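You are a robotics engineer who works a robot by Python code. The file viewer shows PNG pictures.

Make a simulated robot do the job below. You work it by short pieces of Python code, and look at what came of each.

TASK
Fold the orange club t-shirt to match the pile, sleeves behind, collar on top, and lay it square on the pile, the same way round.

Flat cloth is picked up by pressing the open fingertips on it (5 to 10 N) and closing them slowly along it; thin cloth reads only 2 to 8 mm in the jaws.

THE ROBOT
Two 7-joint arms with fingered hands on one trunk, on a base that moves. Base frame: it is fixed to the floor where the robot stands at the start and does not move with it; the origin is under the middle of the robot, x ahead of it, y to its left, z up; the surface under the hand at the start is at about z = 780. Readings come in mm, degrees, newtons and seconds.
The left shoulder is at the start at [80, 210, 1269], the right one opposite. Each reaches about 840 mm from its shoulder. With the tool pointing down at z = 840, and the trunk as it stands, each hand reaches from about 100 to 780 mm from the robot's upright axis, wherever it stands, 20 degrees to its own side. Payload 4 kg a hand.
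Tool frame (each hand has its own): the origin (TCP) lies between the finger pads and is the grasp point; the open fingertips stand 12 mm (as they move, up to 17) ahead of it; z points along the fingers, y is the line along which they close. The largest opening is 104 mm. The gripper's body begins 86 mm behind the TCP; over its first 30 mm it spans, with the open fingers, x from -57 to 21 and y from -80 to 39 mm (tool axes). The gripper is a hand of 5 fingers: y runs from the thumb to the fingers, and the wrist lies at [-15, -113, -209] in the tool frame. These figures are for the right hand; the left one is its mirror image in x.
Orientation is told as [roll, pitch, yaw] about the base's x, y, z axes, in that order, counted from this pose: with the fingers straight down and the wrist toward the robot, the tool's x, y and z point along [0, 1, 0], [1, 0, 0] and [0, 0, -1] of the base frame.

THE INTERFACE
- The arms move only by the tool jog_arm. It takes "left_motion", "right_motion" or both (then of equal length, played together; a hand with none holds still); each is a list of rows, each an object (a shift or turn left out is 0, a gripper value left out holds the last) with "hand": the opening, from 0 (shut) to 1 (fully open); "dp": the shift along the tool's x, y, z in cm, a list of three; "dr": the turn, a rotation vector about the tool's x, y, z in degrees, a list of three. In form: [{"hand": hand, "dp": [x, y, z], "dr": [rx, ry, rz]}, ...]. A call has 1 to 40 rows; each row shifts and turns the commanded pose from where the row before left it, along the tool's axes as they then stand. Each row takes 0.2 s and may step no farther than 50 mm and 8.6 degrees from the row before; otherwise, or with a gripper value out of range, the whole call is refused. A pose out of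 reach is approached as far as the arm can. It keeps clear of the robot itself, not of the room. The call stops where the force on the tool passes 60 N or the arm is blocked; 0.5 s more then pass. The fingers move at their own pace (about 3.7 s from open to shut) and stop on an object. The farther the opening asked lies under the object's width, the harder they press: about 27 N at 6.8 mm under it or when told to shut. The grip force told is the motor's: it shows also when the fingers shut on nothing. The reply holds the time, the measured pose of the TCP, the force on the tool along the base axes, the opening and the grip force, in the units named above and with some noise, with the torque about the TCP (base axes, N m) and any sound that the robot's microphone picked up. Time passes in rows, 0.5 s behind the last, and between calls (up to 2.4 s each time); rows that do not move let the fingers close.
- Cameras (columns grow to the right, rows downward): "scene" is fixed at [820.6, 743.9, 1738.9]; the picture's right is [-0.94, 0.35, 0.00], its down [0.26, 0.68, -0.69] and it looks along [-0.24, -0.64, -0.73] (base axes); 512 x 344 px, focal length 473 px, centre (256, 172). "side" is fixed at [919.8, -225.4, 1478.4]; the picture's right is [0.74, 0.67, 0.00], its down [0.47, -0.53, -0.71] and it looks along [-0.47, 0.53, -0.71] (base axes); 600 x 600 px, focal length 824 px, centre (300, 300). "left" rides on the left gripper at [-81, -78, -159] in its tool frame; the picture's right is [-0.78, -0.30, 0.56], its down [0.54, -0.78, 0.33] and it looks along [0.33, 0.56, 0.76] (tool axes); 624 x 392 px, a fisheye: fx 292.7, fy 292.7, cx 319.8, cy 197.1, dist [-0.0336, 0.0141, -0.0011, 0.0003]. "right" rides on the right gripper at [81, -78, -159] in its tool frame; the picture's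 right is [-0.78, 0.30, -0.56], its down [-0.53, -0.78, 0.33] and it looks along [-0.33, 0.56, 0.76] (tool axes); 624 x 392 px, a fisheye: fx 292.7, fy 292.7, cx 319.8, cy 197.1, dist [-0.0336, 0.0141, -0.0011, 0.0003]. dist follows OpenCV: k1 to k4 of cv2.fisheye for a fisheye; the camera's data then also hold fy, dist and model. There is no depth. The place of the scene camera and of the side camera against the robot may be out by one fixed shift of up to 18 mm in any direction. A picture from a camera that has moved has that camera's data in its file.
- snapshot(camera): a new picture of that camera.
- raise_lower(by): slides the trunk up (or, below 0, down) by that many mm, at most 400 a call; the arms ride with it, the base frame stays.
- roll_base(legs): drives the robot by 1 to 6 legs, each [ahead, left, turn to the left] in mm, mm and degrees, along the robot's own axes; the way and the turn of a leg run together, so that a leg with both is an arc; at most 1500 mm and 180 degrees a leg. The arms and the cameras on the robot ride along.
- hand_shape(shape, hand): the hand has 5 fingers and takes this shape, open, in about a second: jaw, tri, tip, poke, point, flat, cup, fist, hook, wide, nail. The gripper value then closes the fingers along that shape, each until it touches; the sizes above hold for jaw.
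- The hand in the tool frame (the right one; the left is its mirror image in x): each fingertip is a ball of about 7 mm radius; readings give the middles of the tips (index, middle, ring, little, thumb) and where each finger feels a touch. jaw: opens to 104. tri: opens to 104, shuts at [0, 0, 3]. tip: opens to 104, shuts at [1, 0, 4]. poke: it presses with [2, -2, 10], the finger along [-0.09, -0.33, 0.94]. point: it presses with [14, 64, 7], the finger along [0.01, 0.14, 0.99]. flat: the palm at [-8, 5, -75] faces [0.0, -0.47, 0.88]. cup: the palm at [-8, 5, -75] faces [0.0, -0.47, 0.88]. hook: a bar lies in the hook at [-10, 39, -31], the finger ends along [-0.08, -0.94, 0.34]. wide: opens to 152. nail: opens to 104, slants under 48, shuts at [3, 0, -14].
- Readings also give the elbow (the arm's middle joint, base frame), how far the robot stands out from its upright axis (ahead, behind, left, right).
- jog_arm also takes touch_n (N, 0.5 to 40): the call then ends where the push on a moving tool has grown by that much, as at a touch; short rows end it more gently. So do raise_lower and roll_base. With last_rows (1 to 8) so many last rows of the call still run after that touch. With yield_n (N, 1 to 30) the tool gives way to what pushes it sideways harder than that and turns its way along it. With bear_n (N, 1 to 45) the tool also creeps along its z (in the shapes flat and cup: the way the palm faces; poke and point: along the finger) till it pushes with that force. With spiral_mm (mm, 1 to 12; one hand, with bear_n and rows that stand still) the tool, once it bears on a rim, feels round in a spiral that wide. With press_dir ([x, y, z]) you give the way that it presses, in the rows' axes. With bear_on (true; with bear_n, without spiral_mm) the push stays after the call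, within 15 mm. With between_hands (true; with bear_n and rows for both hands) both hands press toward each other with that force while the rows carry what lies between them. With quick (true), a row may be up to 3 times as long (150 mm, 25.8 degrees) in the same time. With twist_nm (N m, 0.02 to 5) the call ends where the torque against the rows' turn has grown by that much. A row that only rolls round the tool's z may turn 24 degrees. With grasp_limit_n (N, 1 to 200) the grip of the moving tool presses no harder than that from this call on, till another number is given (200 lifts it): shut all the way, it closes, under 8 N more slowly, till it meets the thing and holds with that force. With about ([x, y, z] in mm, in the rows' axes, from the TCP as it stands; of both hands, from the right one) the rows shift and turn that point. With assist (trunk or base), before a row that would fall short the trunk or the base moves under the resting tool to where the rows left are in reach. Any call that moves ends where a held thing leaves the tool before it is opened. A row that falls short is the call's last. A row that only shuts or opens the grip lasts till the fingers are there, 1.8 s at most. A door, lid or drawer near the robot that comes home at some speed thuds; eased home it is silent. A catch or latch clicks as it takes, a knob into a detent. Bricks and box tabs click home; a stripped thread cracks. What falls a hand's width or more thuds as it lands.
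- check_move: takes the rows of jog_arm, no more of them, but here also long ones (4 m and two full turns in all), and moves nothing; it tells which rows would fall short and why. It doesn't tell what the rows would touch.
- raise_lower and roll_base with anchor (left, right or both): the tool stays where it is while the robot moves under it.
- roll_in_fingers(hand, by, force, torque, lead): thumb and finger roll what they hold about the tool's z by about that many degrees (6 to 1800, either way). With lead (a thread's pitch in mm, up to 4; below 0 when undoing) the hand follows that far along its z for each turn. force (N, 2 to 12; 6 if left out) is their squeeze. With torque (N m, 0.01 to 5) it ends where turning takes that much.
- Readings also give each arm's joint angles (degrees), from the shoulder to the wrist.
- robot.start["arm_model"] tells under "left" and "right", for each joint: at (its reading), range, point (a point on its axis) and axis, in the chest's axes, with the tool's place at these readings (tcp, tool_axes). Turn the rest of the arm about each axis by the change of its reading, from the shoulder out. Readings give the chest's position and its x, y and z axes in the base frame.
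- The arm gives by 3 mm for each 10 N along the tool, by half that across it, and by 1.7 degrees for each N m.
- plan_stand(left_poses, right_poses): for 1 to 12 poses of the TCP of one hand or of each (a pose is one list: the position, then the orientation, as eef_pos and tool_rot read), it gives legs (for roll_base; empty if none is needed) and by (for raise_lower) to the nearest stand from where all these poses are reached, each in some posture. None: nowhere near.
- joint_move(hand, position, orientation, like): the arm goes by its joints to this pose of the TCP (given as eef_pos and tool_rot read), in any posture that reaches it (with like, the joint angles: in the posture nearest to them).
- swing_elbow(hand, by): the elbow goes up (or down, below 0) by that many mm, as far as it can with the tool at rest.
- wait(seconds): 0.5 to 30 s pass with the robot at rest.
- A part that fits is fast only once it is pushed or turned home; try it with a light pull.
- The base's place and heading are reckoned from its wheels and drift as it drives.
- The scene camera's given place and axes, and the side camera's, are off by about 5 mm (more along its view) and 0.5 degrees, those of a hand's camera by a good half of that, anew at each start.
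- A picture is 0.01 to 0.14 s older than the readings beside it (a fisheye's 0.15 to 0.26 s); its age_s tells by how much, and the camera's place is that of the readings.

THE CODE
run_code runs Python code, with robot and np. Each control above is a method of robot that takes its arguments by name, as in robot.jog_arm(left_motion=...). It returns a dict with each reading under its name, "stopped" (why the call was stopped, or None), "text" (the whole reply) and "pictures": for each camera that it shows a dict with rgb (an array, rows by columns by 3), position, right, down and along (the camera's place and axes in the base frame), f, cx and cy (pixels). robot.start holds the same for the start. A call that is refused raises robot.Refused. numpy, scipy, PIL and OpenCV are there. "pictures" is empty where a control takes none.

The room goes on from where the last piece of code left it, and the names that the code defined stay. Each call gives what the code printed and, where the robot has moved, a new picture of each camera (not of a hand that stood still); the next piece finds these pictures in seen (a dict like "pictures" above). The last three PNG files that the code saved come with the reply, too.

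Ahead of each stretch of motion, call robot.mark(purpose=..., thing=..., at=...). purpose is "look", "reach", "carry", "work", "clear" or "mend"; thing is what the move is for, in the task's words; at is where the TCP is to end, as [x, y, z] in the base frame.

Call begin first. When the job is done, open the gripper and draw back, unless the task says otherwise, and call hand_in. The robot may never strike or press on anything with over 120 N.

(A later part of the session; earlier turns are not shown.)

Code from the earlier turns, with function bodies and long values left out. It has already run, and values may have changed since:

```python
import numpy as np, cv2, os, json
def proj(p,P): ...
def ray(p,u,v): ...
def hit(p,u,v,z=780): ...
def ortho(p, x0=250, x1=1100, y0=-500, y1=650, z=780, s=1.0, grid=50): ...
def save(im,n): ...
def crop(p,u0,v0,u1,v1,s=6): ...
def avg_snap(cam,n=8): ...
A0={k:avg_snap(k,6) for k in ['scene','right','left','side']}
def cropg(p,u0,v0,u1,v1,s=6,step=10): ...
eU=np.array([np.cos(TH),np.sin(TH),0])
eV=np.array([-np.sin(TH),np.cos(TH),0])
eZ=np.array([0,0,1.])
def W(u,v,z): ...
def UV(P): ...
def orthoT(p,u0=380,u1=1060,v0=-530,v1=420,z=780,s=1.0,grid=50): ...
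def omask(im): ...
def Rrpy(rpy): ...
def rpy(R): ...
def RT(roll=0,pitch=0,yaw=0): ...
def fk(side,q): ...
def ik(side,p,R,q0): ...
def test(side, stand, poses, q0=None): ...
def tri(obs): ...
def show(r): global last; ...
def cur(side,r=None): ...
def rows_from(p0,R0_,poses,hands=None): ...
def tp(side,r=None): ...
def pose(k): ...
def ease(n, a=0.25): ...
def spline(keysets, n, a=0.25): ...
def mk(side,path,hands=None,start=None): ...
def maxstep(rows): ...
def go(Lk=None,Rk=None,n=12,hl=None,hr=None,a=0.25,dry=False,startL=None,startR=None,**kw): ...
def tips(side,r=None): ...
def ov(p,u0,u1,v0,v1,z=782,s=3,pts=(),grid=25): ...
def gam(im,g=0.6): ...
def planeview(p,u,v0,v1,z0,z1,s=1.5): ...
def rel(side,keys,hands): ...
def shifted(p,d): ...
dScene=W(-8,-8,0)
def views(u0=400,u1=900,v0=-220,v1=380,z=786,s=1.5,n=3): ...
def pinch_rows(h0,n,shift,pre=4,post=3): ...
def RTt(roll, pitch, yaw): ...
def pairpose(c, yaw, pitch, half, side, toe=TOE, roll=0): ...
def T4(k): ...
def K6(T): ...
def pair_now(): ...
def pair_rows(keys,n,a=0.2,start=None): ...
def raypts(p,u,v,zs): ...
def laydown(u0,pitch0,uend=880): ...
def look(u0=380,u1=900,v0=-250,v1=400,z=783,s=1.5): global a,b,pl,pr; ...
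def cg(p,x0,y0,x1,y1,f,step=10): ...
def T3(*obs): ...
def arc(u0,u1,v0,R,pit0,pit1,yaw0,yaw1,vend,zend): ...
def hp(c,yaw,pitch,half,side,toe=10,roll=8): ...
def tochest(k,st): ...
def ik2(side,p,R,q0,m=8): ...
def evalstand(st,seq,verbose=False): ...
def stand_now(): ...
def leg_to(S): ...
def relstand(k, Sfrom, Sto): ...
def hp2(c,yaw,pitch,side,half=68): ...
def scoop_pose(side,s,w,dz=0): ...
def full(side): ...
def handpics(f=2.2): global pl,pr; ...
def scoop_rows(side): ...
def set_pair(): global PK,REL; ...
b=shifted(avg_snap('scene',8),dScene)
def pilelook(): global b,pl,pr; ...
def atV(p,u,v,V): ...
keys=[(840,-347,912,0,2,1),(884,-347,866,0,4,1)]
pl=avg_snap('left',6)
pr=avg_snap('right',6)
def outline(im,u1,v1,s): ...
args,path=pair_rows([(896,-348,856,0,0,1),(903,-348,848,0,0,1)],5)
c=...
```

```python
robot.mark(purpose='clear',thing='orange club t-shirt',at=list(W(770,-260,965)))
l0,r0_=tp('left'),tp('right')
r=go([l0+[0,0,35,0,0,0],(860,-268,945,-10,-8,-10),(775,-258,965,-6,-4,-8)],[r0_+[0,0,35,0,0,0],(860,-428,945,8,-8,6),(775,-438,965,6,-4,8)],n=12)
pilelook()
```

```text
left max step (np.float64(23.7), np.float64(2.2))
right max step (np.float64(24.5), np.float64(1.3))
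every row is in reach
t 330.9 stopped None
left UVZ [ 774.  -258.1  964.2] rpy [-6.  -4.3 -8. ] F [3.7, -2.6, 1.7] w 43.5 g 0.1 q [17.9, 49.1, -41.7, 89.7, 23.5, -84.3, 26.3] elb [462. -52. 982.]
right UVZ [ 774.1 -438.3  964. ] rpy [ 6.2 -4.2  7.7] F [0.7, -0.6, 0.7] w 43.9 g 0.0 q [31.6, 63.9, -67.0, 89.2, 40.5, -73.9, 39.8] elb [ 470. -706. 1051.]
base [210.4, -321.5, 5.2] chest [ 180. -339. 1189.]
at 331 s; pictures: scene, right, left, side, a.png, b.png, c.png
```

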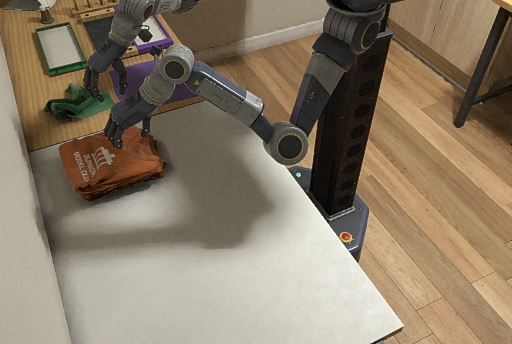

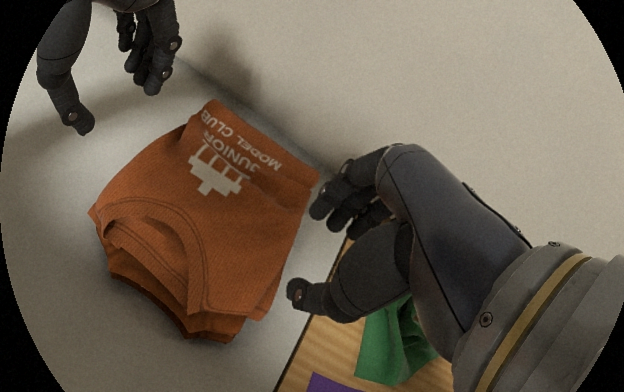

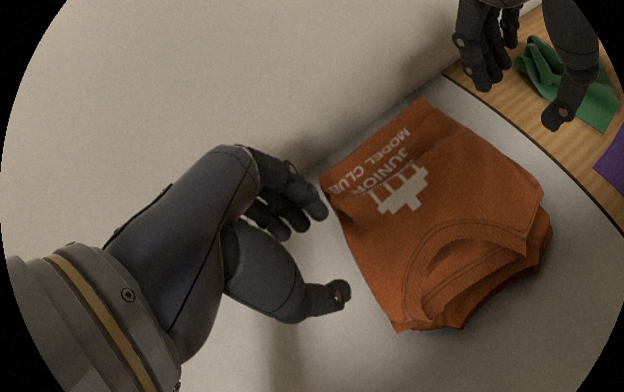

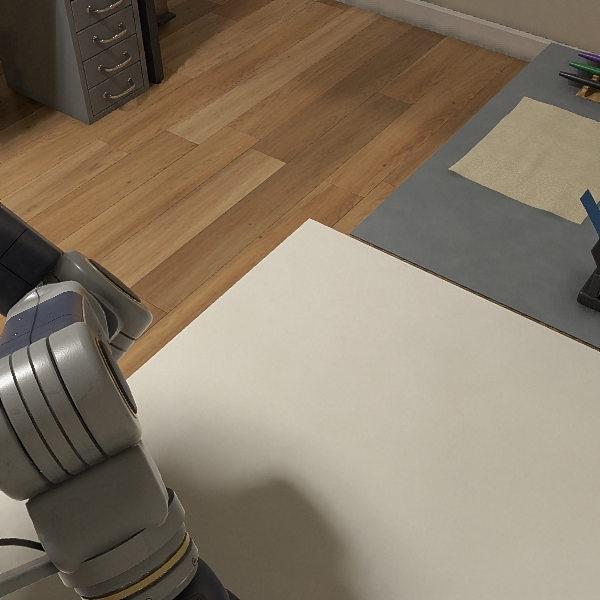

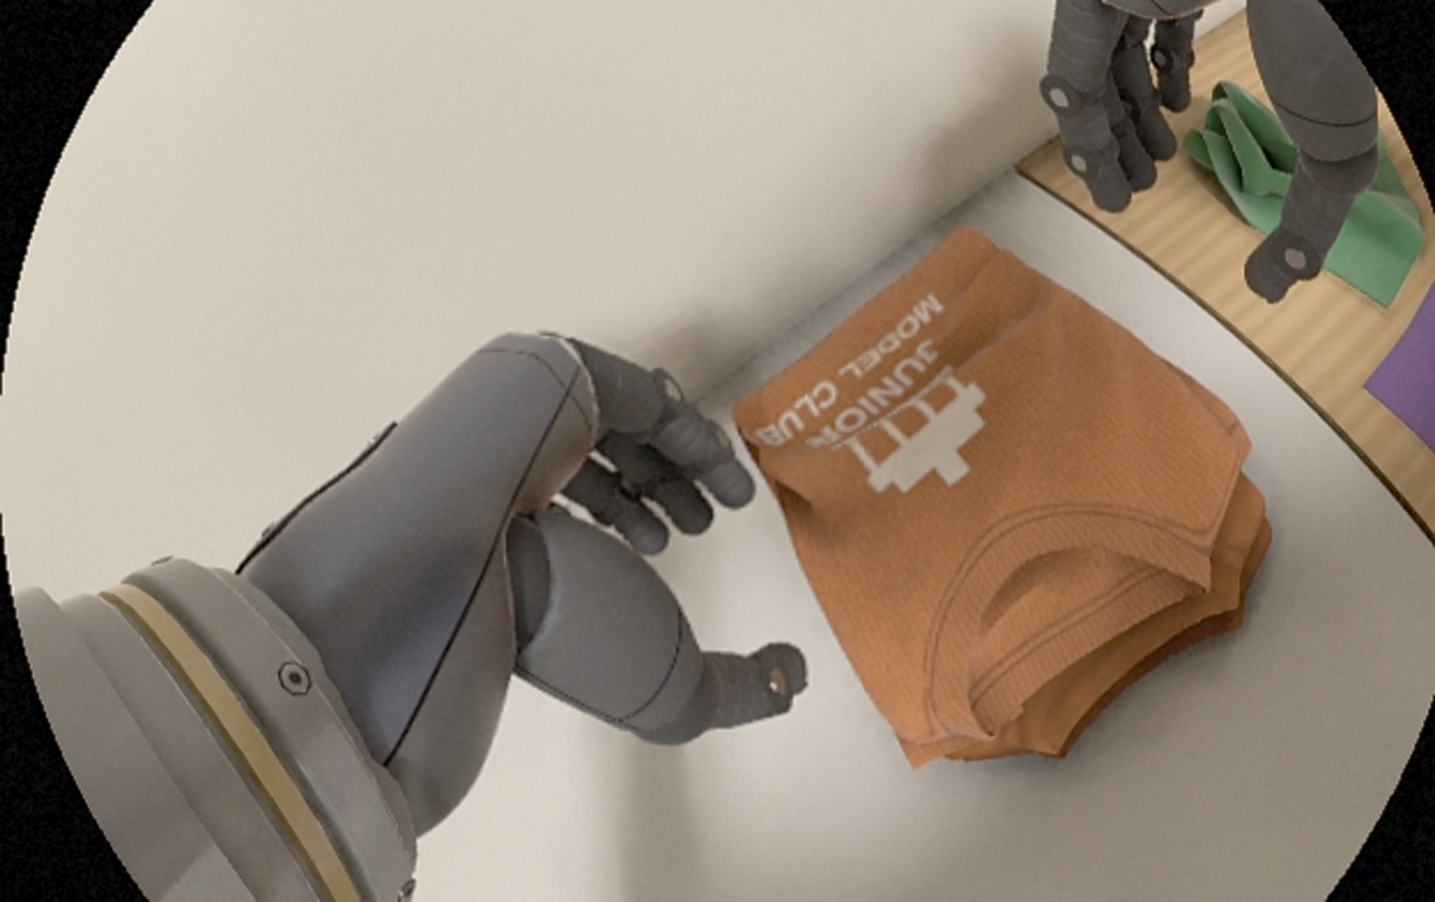

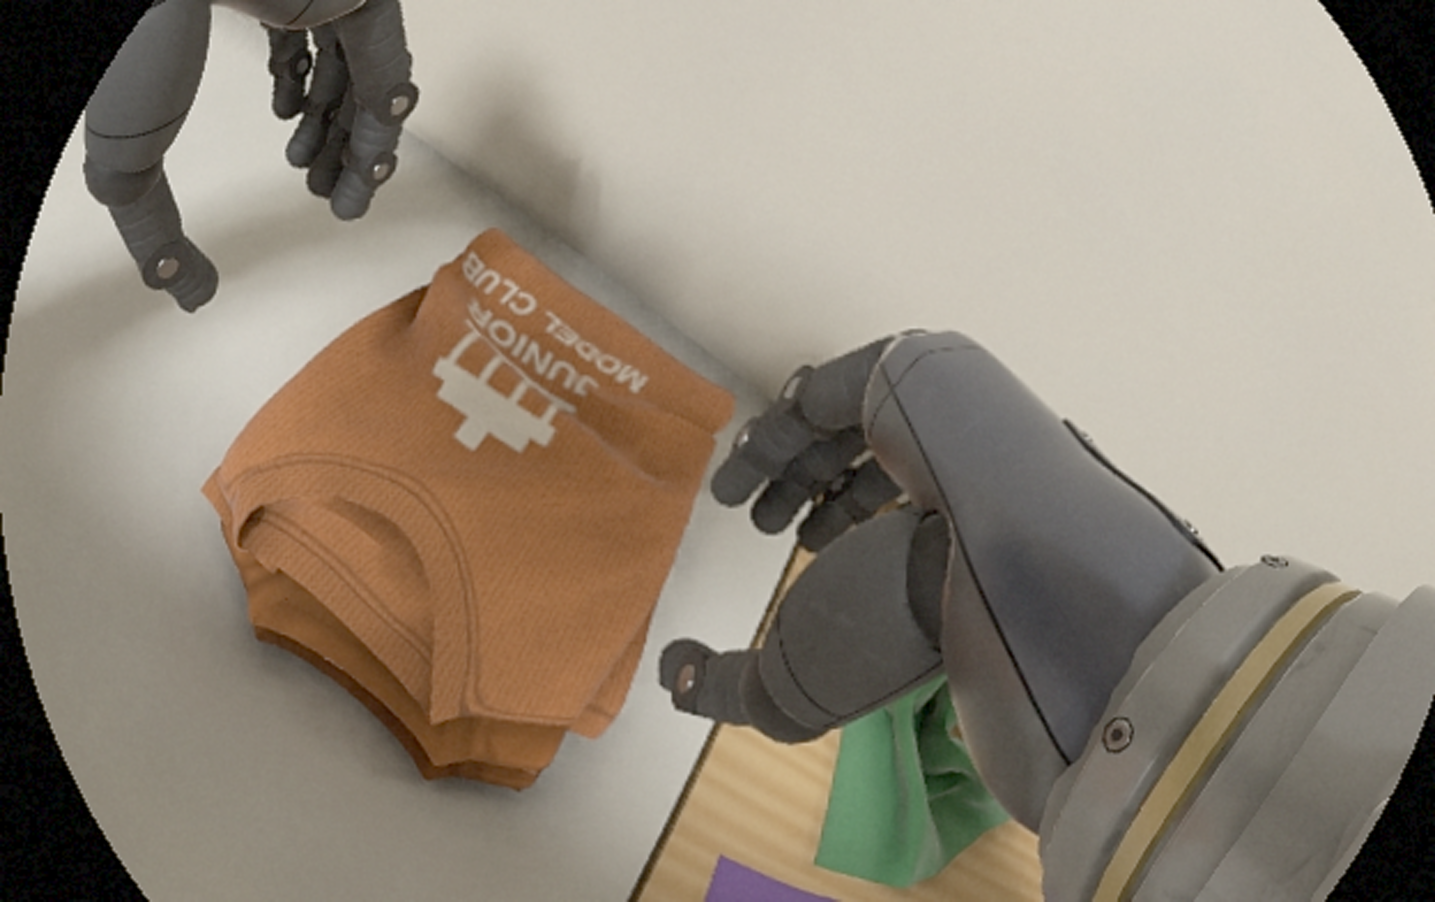

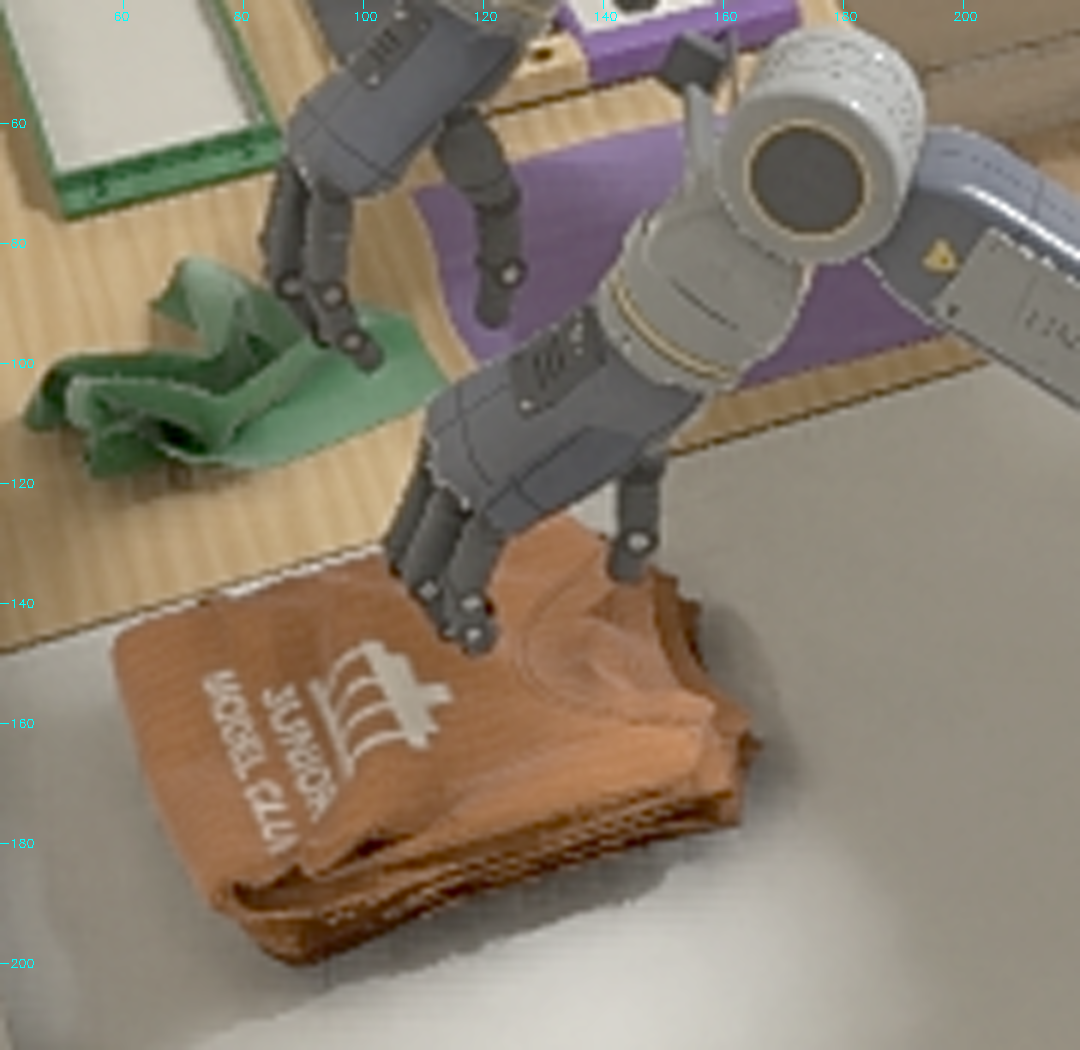

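```python
pl=avg_snap('left',8);pr=avg_snap('right',8);b=shifted(avg_snap('scene',10),dScene)
f=2.3
def LR(l,r_,name):
    print(name,end=' ');return T3((pl,(l[0]/f-.28,l[1]/f-.28)),(pr,(r_[0]/f-.28,r_[1]/f-.28)))
LR((1210,593),(434,724),'right collar tip')
LR((992,740),(243,547),'left collar tip')
LR((917,768),(202,490),'left hem corner')
LR((1243,458),(570,727),'right shoulder')
LR((1235,608),(437,765),'pile right tip')
LR((1061,756),(256,638),'pile left tip')
LR((958,478),(466,444),'print tip')
LR((940,297),(645,378),'M')
LR((950,368),(575,410),'building base r')
LR((833,447),(467,322),'building base l')
LR((966,227),(733,398),'far right corner')
LR((735,410),(495,229),'far left corner')
save(np.hstack([outline(gam(orthoT(p,670,980,-490,-210,840,2.5,25)),980,-210,2.5) for p in (pl,pr)]),'a.png')
# dense height by plane sweep
us=np.arange(690,965,2.);vs=np.arange(-235,-465,-2.)
Ug,Vg=np.meshgrid(us[::-1],vs,indexing='ij')
def samp(p,z):
    P=Ug[...,None]*eU+Vg[...,None]*eV+z*eZ;uv=proj(p,P).astype(np.float32)
    g=cv2.cvtColor(p['rgb'],cv2.COLOR_RGB2GRAY).astype(np.float32)
    return np.log(cv2.remap(g,uv[...,0],uv[...,1],cv2.INTER_LINEAR)+5)
zs=np.arange(800,885,1.5);C=[]
for z in zs:
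    A_,B_=samp(pl,z),samp(pr,z)
    A_-=cv2.GaussianBlur(A_,(0,0),3);B_-=cv2.GaussianBlur(B_,(0,0),3)
    G=lambda x:cv2.GaussianBlur(x,(0,0),3.5)
    C.append(G(A_*B_)/np.sqrt(G(A_*A_)*G(B_*B_)+1e-9))
C=np.array(C);Z=zs[C.argmax(0)];Q=C.max(0)
for i in range(5,len(us),10): print(int(Ug[i,0]),' '.join(('%4d'%Z[i,j] if Q[i,j]>0.6 else '   .') for j in range(8,len(vs),10)))
print('   ',' '.join('%4d'%vs[j] for j in range(8,len(vs),10)))
```

```text
right collar tip [ 709.2 -395.7  822.3] [array([-0.7, -1.1]), array([-0.7,  1.1])]
left collar tip [ 717.5 -279.   822.4] [array([-0.7, -1.1]), array([-0.8,  1. ])]
left hem corner [ 724.5 -243.6  821.8] [array([-0.2, -0.4]), array([-0.3,  0.4])]
right shoulder [ 741.1 -445.3  837.8] [array([-0.1, -0.1]), array([-0.1,  0.2])]
pile right tip [ 696.5 -407.4  799.9] [array([-0.3, -0.4]), array([-0.2,  0.4])]
pile left tip [ 693.7 -299.6  781.7] [array([0.2, 0.3]), array([ 0.2, -0.3])]
print tip [ 825.5 -333.7  838.4] [array([0.2, 0.2]), array([ 0.2, -0.2])]
M [ 900.8 -384.7  866. ] [array([-0.5, -0.7]), array([-0.5,  0.7])]
building base r [ 874.2 -365.8  846.5] [array([0.1, 0.1]), array([ 0.1, -0.1])]
building base l [ 874.  -293.4  852.1] [array([0.5, 0.7]), array([ 0.5, -0.7])]
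far right corner [ 938.  -430.5  856.3] [array([-0., -0.]), array([0., 0.])]
far left corner [ 941.  -259.3  847.7] [array([0.1, 0.1]), array([ 0.1, -0.1])]
954    .  861  866  881  876  858  857  855  873  858    .
934  842  881  881    .  878  872  876  875    .    .    .
914  834    .  846  848  848  849  852  854  846  855    .
894  833    .  845  845  846  848  851  854  857  854    .
874  836  842    .    .    .  851  854  854  858  848    .
854  839  839  857  860  860  861  861  867  867  846  845
834  840  843  852  849  846  852  857    .    .  846  842
814  840    .    .  845  846  849    .    .    .  843  836
794  837    .  845  845  845  849    .    .  851    .  836
774  837  846  846  845  845  842  843  845  845    .  834
754  836  848  848  843  837  836  839  842  845  846  833
734  827  846  846  830  827  824  834  837  839  836  821
714  804    .    .  806  813  804  821  833    .  810  800
694  800    .    .  806  807  800  800  800  809  800  800
    -251 -271 -291 -311 -331 -351 -371 -391 -411 -431 -451
at 331 s; pictures: a.png
```

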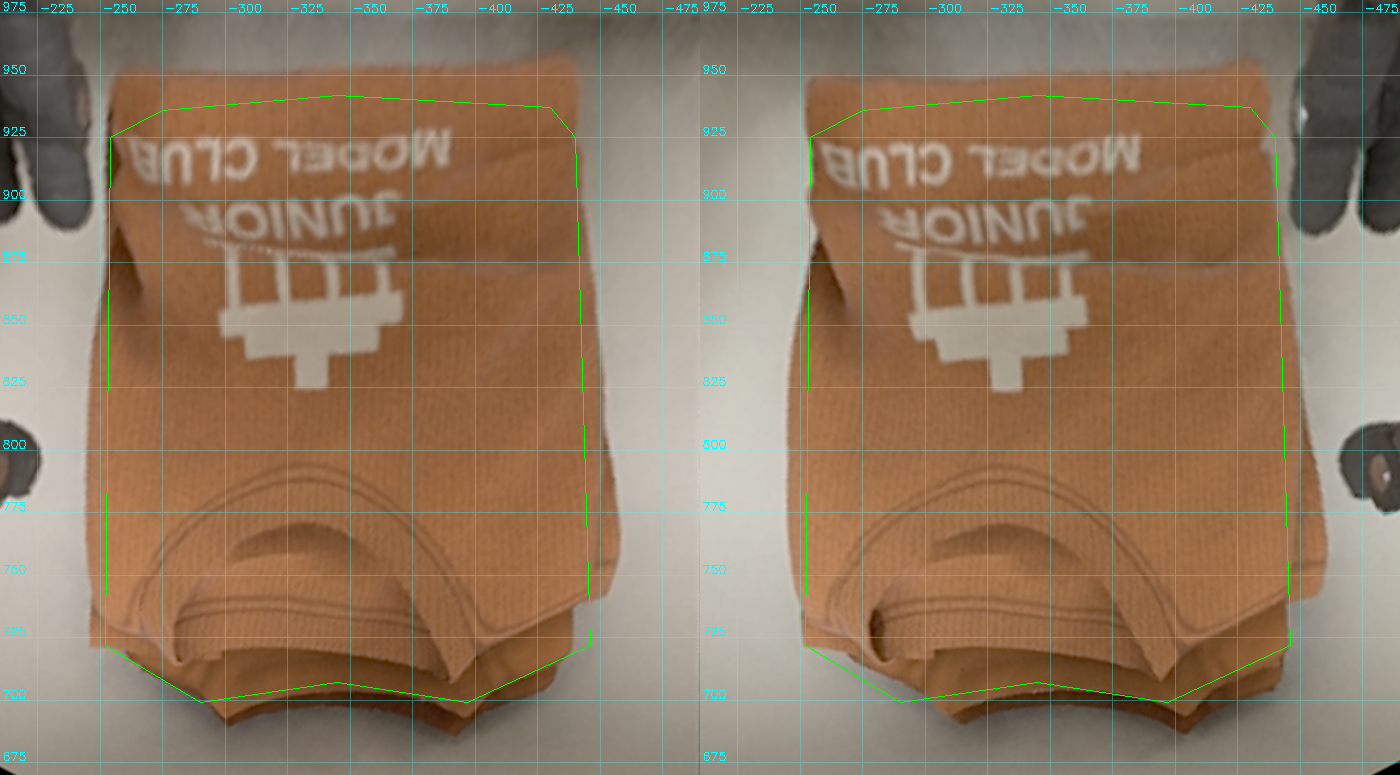

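```python
robot.mark(purpose='clear',thing='orange club t-shirt',at=list(W(620,-190,990)))
n=11;hs=list(np.minimum(1.0,np.linspace(0.47,1.0,n)))
r=go([(620,-190,990,0,-3,-4)],[(620,-500,990,0,-3,4)],n=n,hl=hs,hr=hs)
r=robot.wait(seconds=1.5);show(r)
b=shifted(avg_snap('scene',10),dScene);pl=avg_snap('left',6);pr=avg_snap('right',6)
s0=A0['scene']['rgb']
save(np.vstack([cv2.resize(gam(x[:230,:300]),None,fx=3.4,fy=3.4,interpolation=cv2.INTER_CUBIC) for x in (s0,b['rgb'])]),'a.png')
save(np.vstack([cv2.resize(gam(p['rgb']),None,fx=2,fy=2,interpolation=cv2.INTER_CUBIC) for p in (pl,pr)]),'b.png')
sd_=avg_snap('side',4)
save(np.hstack([A0['side']['rgb'],sd_['rgb']]),'c.png')
```

```text
left max step (np.float64(18.8), np.float64(0.8))
right max step (np.float64(18.6), np.float64(0.8))
every row is in reach
t 333.5 stopped None
left UVZ [ 620.1 -190.5  990.3] rpy [-0.3 -3.  -4.1] F [-0.1, -2.1, 1.3] w 103.7 g 0.1 q [31.1, 38.0, -45.3, 125.6, 18.6, -111.0, 27.2] elb [401. -29. 943.]
right UVZ [ 620.4 -501.   990.2] rpy [-0.2 -3.   4.3] F [0.5, 0.9, -1.5] w 99.1 g 0.0 q [50.5, 60.6, -71.0, 124.9, 39.5, -96.8, 48.3] elb [ 402. -762. 1035.]
base [210.4, -321.5, 5.2] chest [ 179. -339. 1188.]
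t 335.0 stopped None
left UVZ [ 620.2 -190.5  990.3] rpy [-0.2 -2.9 -4.1] F [0.0, -2.1, 1.4] w 103.7 g 0.0 q [31.1, 38.0, -45.3, 125.5, 18.6, -111.0, 27.2] elb [401. -29. 943.]
right UVZ [ 620.4 -500.9  990.2] rpy [-0.2 -2.9  4.3] F [0.3, 0.8, -1.4] w 99.1 g 0.1 q [50.4, 60.6, -70.9, 124.9, 39.6, -96.8, 48.3] elb [ 402. -762. 1035.]
base [210.4, -321.5, 5.2] chest [ 179. -339. 1188.]
at 335 s; pictures: scene, right, left, side, a.png, b.png, c.png
```

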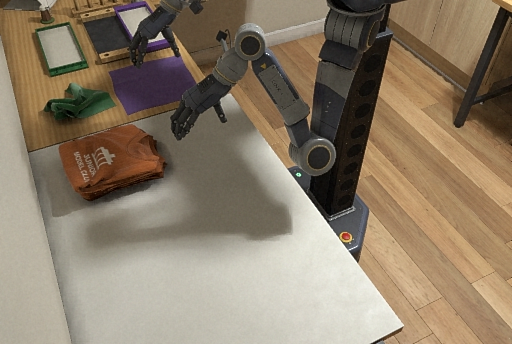

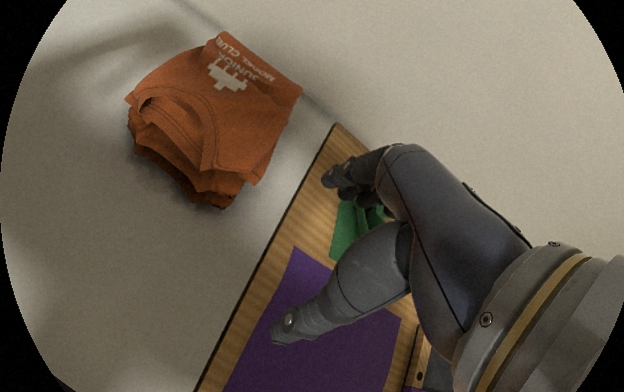

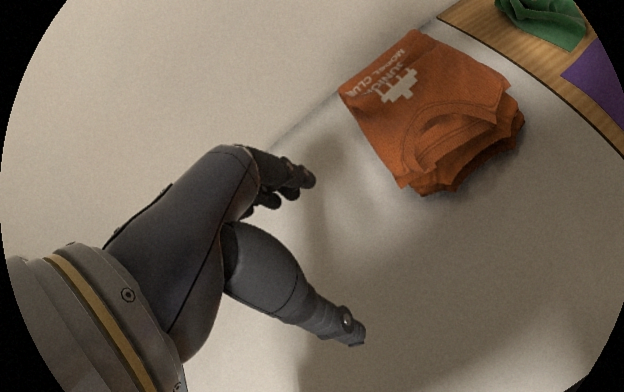

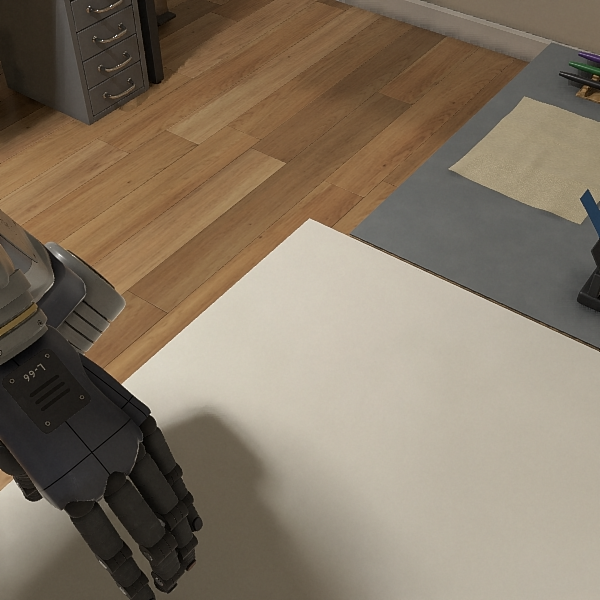

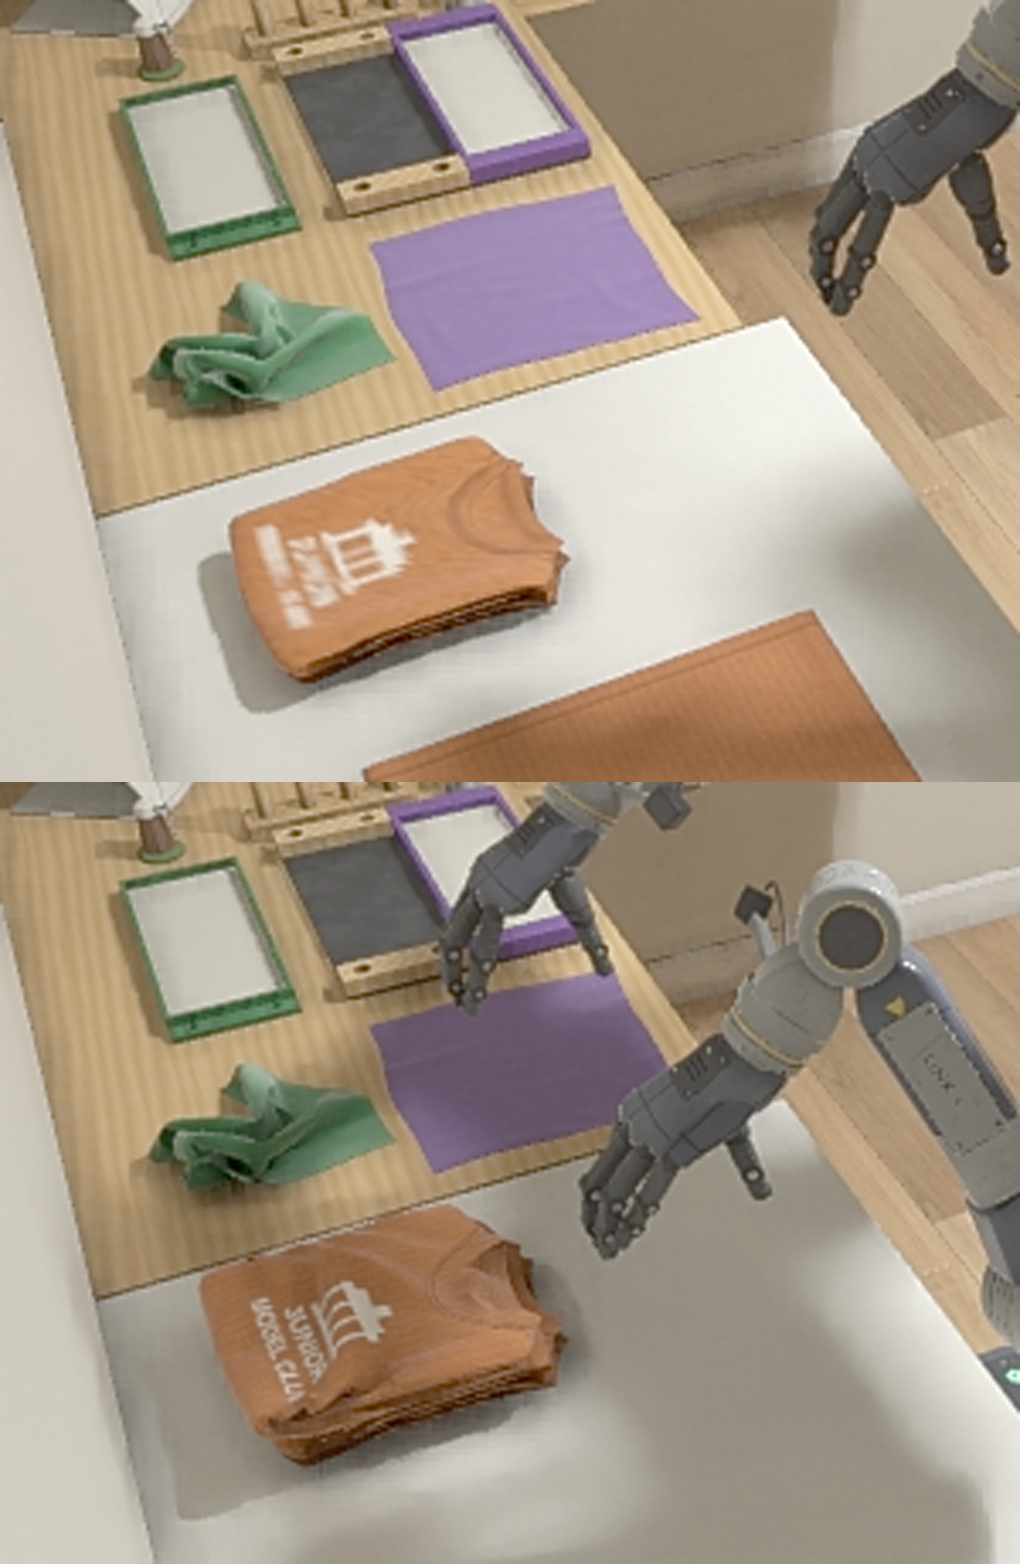

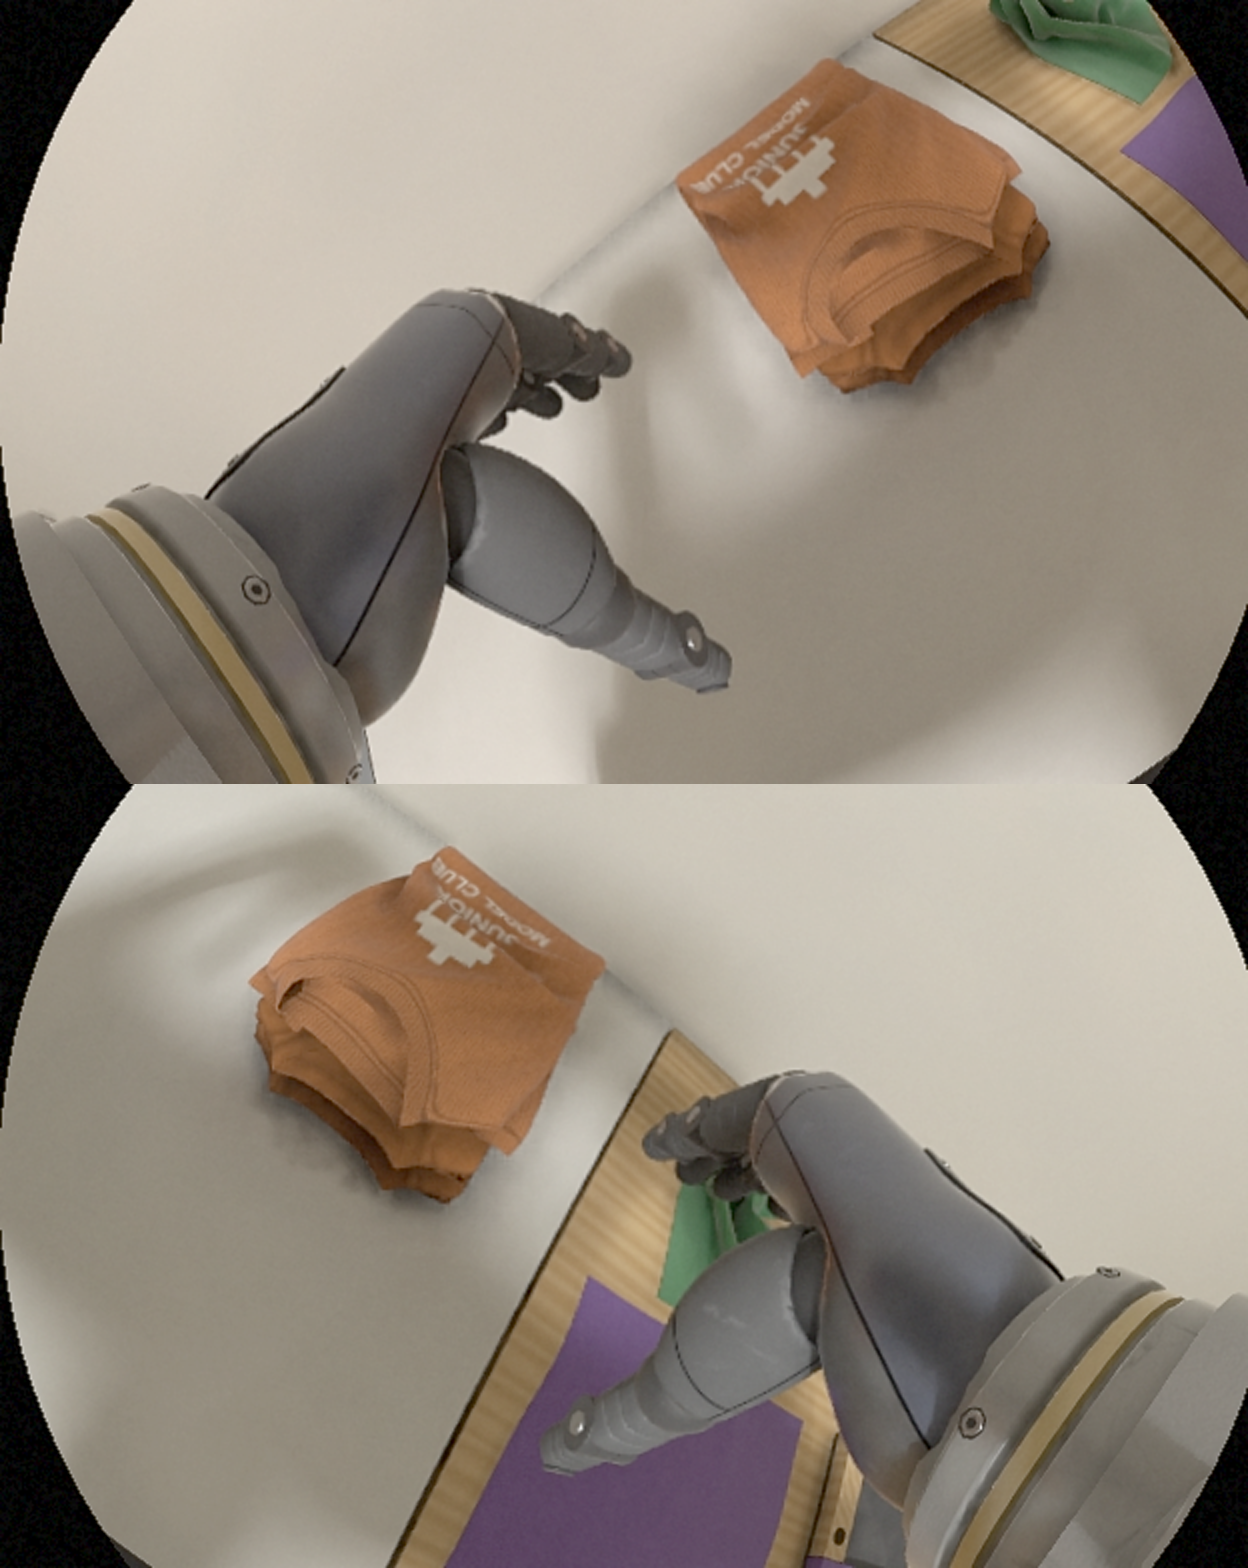

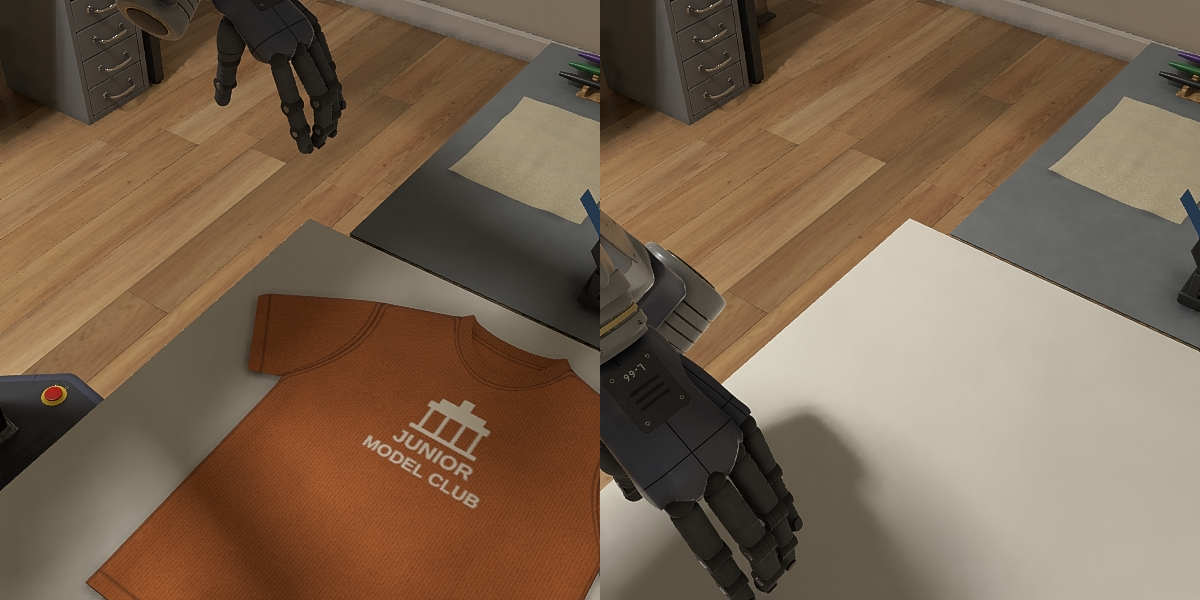

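```python
save(np.hstack([cg(pl,330,20,535,205,4.2,10),cg(pr,110,25,315,210,4.2,10)]),'a.png')
f=2
def LR2(l,r_,name):
    print(name,end=' ');return T3((pl,(l[0]/f-.25,l[1]/f-.25)),(pr,(r_[0]/f-.25,(r_[1]-784)/f-.25)))
LR2((993,248),(401,1127),'my right tip')
LR2((852,348),(296,1034),'my left tip')
LR2((804,378),(249,982),'my left hem corner')
LR2((1021,173),(509,1155),'my right hem corner')
LR2((1005,183),(487,1132),'my right shoulder')
LR2((1022,274),(394,1169),'pile top right tip')
LR2((903,372),(284,1074),'pile top left tip')
LR2((912,384),(271,1092),'pile low left tip')
LR2((1030,297),(383,1190),'pile low right tip')
LR2((847,393),(257,1035),'pile low left shoulder')
LR2((1049,243),(446,1203),'pile low right shoulder')
LR2((830,59),(606,964),'far right')
LR2((677,181),(449,847),'far left')
print(atV(b,58.5,147,-432),atV(b,76,190,-258),atV(b,67,155,-437),atV(b,84,195,-257))
```

```text
my right tip [ 710.  -395.4  832. ] [array([0.7, 0.9]), array([ 0.6, -0.9])]
my left tip [ 743.3 -283.8  785.7] [array([1. , 1.4]), array([ 1. , -1.3])]
my left hem corner [ 725.4 -245.1  824.7] [array([0.3, 0.4]), array([ 0.3, -0.4])]
my right hem corner [ 750.3 -463.   819.1] [array([0.3, 0.4]), array([ 0.3, -0.4])]
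my right shoulder [ 745.4 -441.2  830.4] [array([-0. , -0.1]), array([-0.1,  0.1])]
pile top right tip [ 695.7 -406.5  807.9] [array([0.3, 0.5]), array([ 0.3, -0.5])]
pile top left tip [ 706.5 -301.8  788.7] [array([-0.6, -0.9]), array([-0.7,  0.9])]
pile low left tip [ 695.  -302.1  783.5] [array([0.4, 0.6]), array([ 0.4, -0.6])]
pile low right tip [ 689.6 -407.6  785.3] [array([0.4, 0.5]), array([ 0.3, -0.5])]
pile low left shoulder [ 720.8 -261.9  783.1] [array([0., 0.]), array([ 0., -0.])]
pile low right shoulder [ 708.4 -447.6  790.2] [array([0.6, 0.8]), array([ 0.6, -0.9])]
far right [ 937.9 -433.9  855.3] [array([0.4, 0.5]), array([ 0.4, -0.5])]
far left [ 937.8 -258.3  851. ] [array([0.3, 0.4]), array([ 0.3, -0.4])]
[ 951. -432.  847.] [ 941. -258.  842.] [ 939. -437.  806.] [ 928. -257.  816.]
at 335 s; pictures: a.png
```

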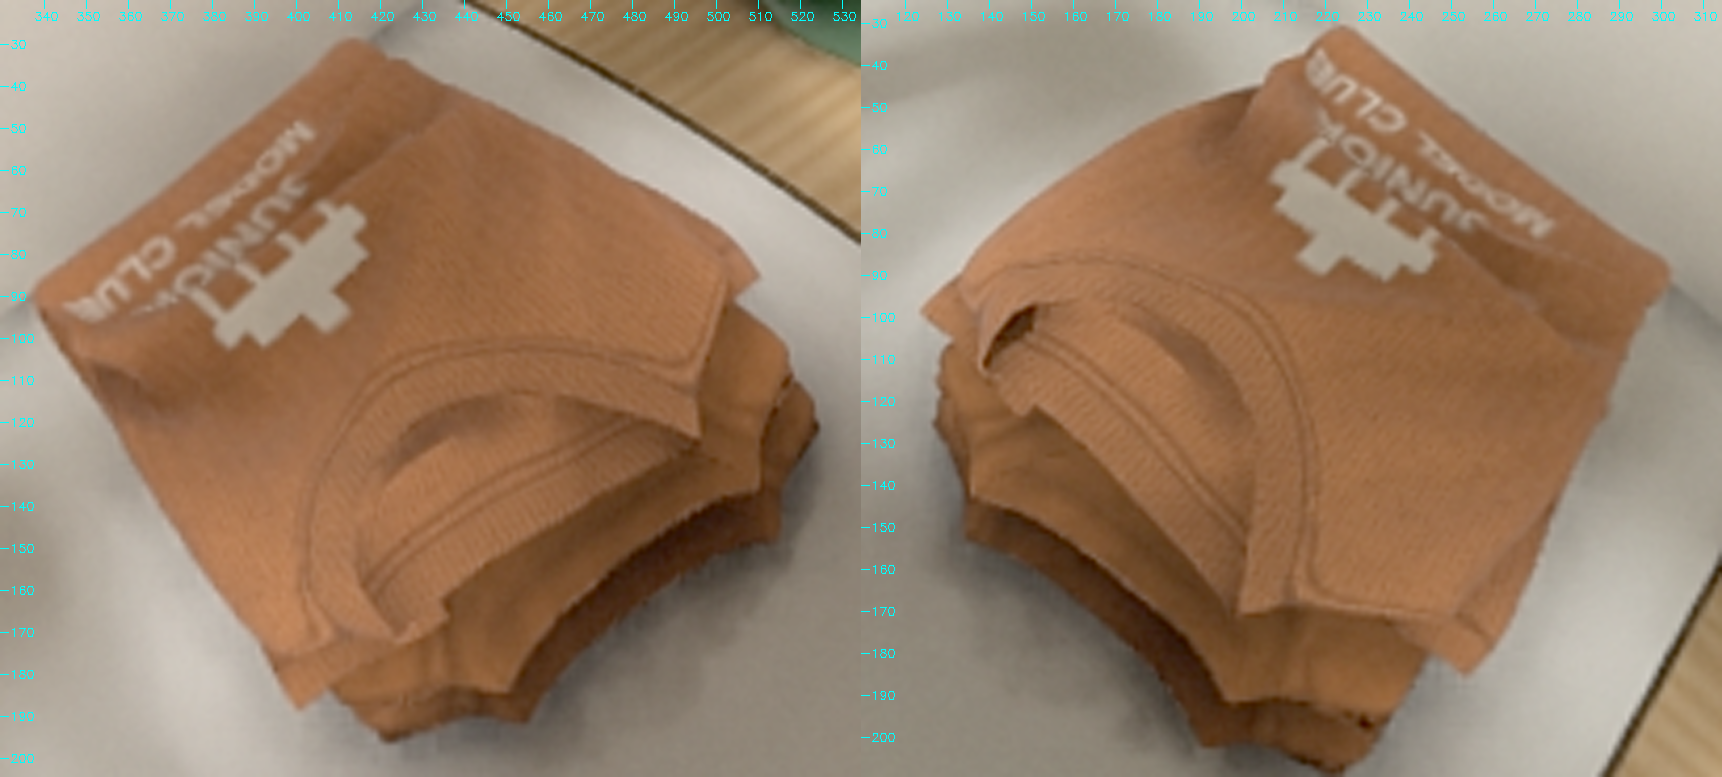

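```python
robot.mark(purpose='work',thing='orange club t-shirt',at=list(W(756,-287,833)))
kl=np.array([772,-287,843,-6,-2,-20.]);kr=np.array([772,-412,843,6,-2,20.])
n=17;hs=list(np.maximum(0.15,np.linspace(0.95,0.1,n)))
r=go([(735,-265,915,-4,-2,-16),kl+[0,0,25,0,0,0],kl],[(735,-432,915,4,-2,16),kr+[0,0,25,0,0,0],kr],n=n,hl=hs,hr=hs)
if r is not None:
    print(tips('left').round(),tips('right').round());pilelook()
```

```text
left max step (np.float64(19.7), np.float64(1.6))
right max step (np.float64(19.4), np.float64(1.6))
every row is in reach
t 338.8 stopped None
left UVZ [ 772.7 -285.8  842.9] rpy [ -5.7  -1.9 -20.1] F [1.6, -0.2, 2.6] w 14.7 g 6.4 q [18.1, 39.8, -46.5, 77.8, 26.9, -66.2, 11.7] elb [427. -61. 950.]
right UVZ [ 773.  -411.9  843.4] rpy [ 5.8 -2.1 19.9] F [1.0, -0.2, 0.5] w 17.0 g 11.7 q [30.6, 54.5, -75.2, 77.7, 42.2, -56.1, 24.7] elb [ 450. -691. 1011.]
base [210.4, -321.5, 5.2] chest [ 180. -339. 1189.]
[[ 777. -294.  842.]
 [ 785. -279.  840.]
 [ 790. -264.  839.]
 [ 797. -249.  851.]
 [ 769. -286.  844.]] [[ 780. -402.  842.]
 [ 788. -418.  840.]
 [ 792. -434.  840.]
 [ 800. -449.  851.]
 [ 763. -414.  842.]]
at 340 s; pictures: scene, right, left, side, a.png, b.png, c.png
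```

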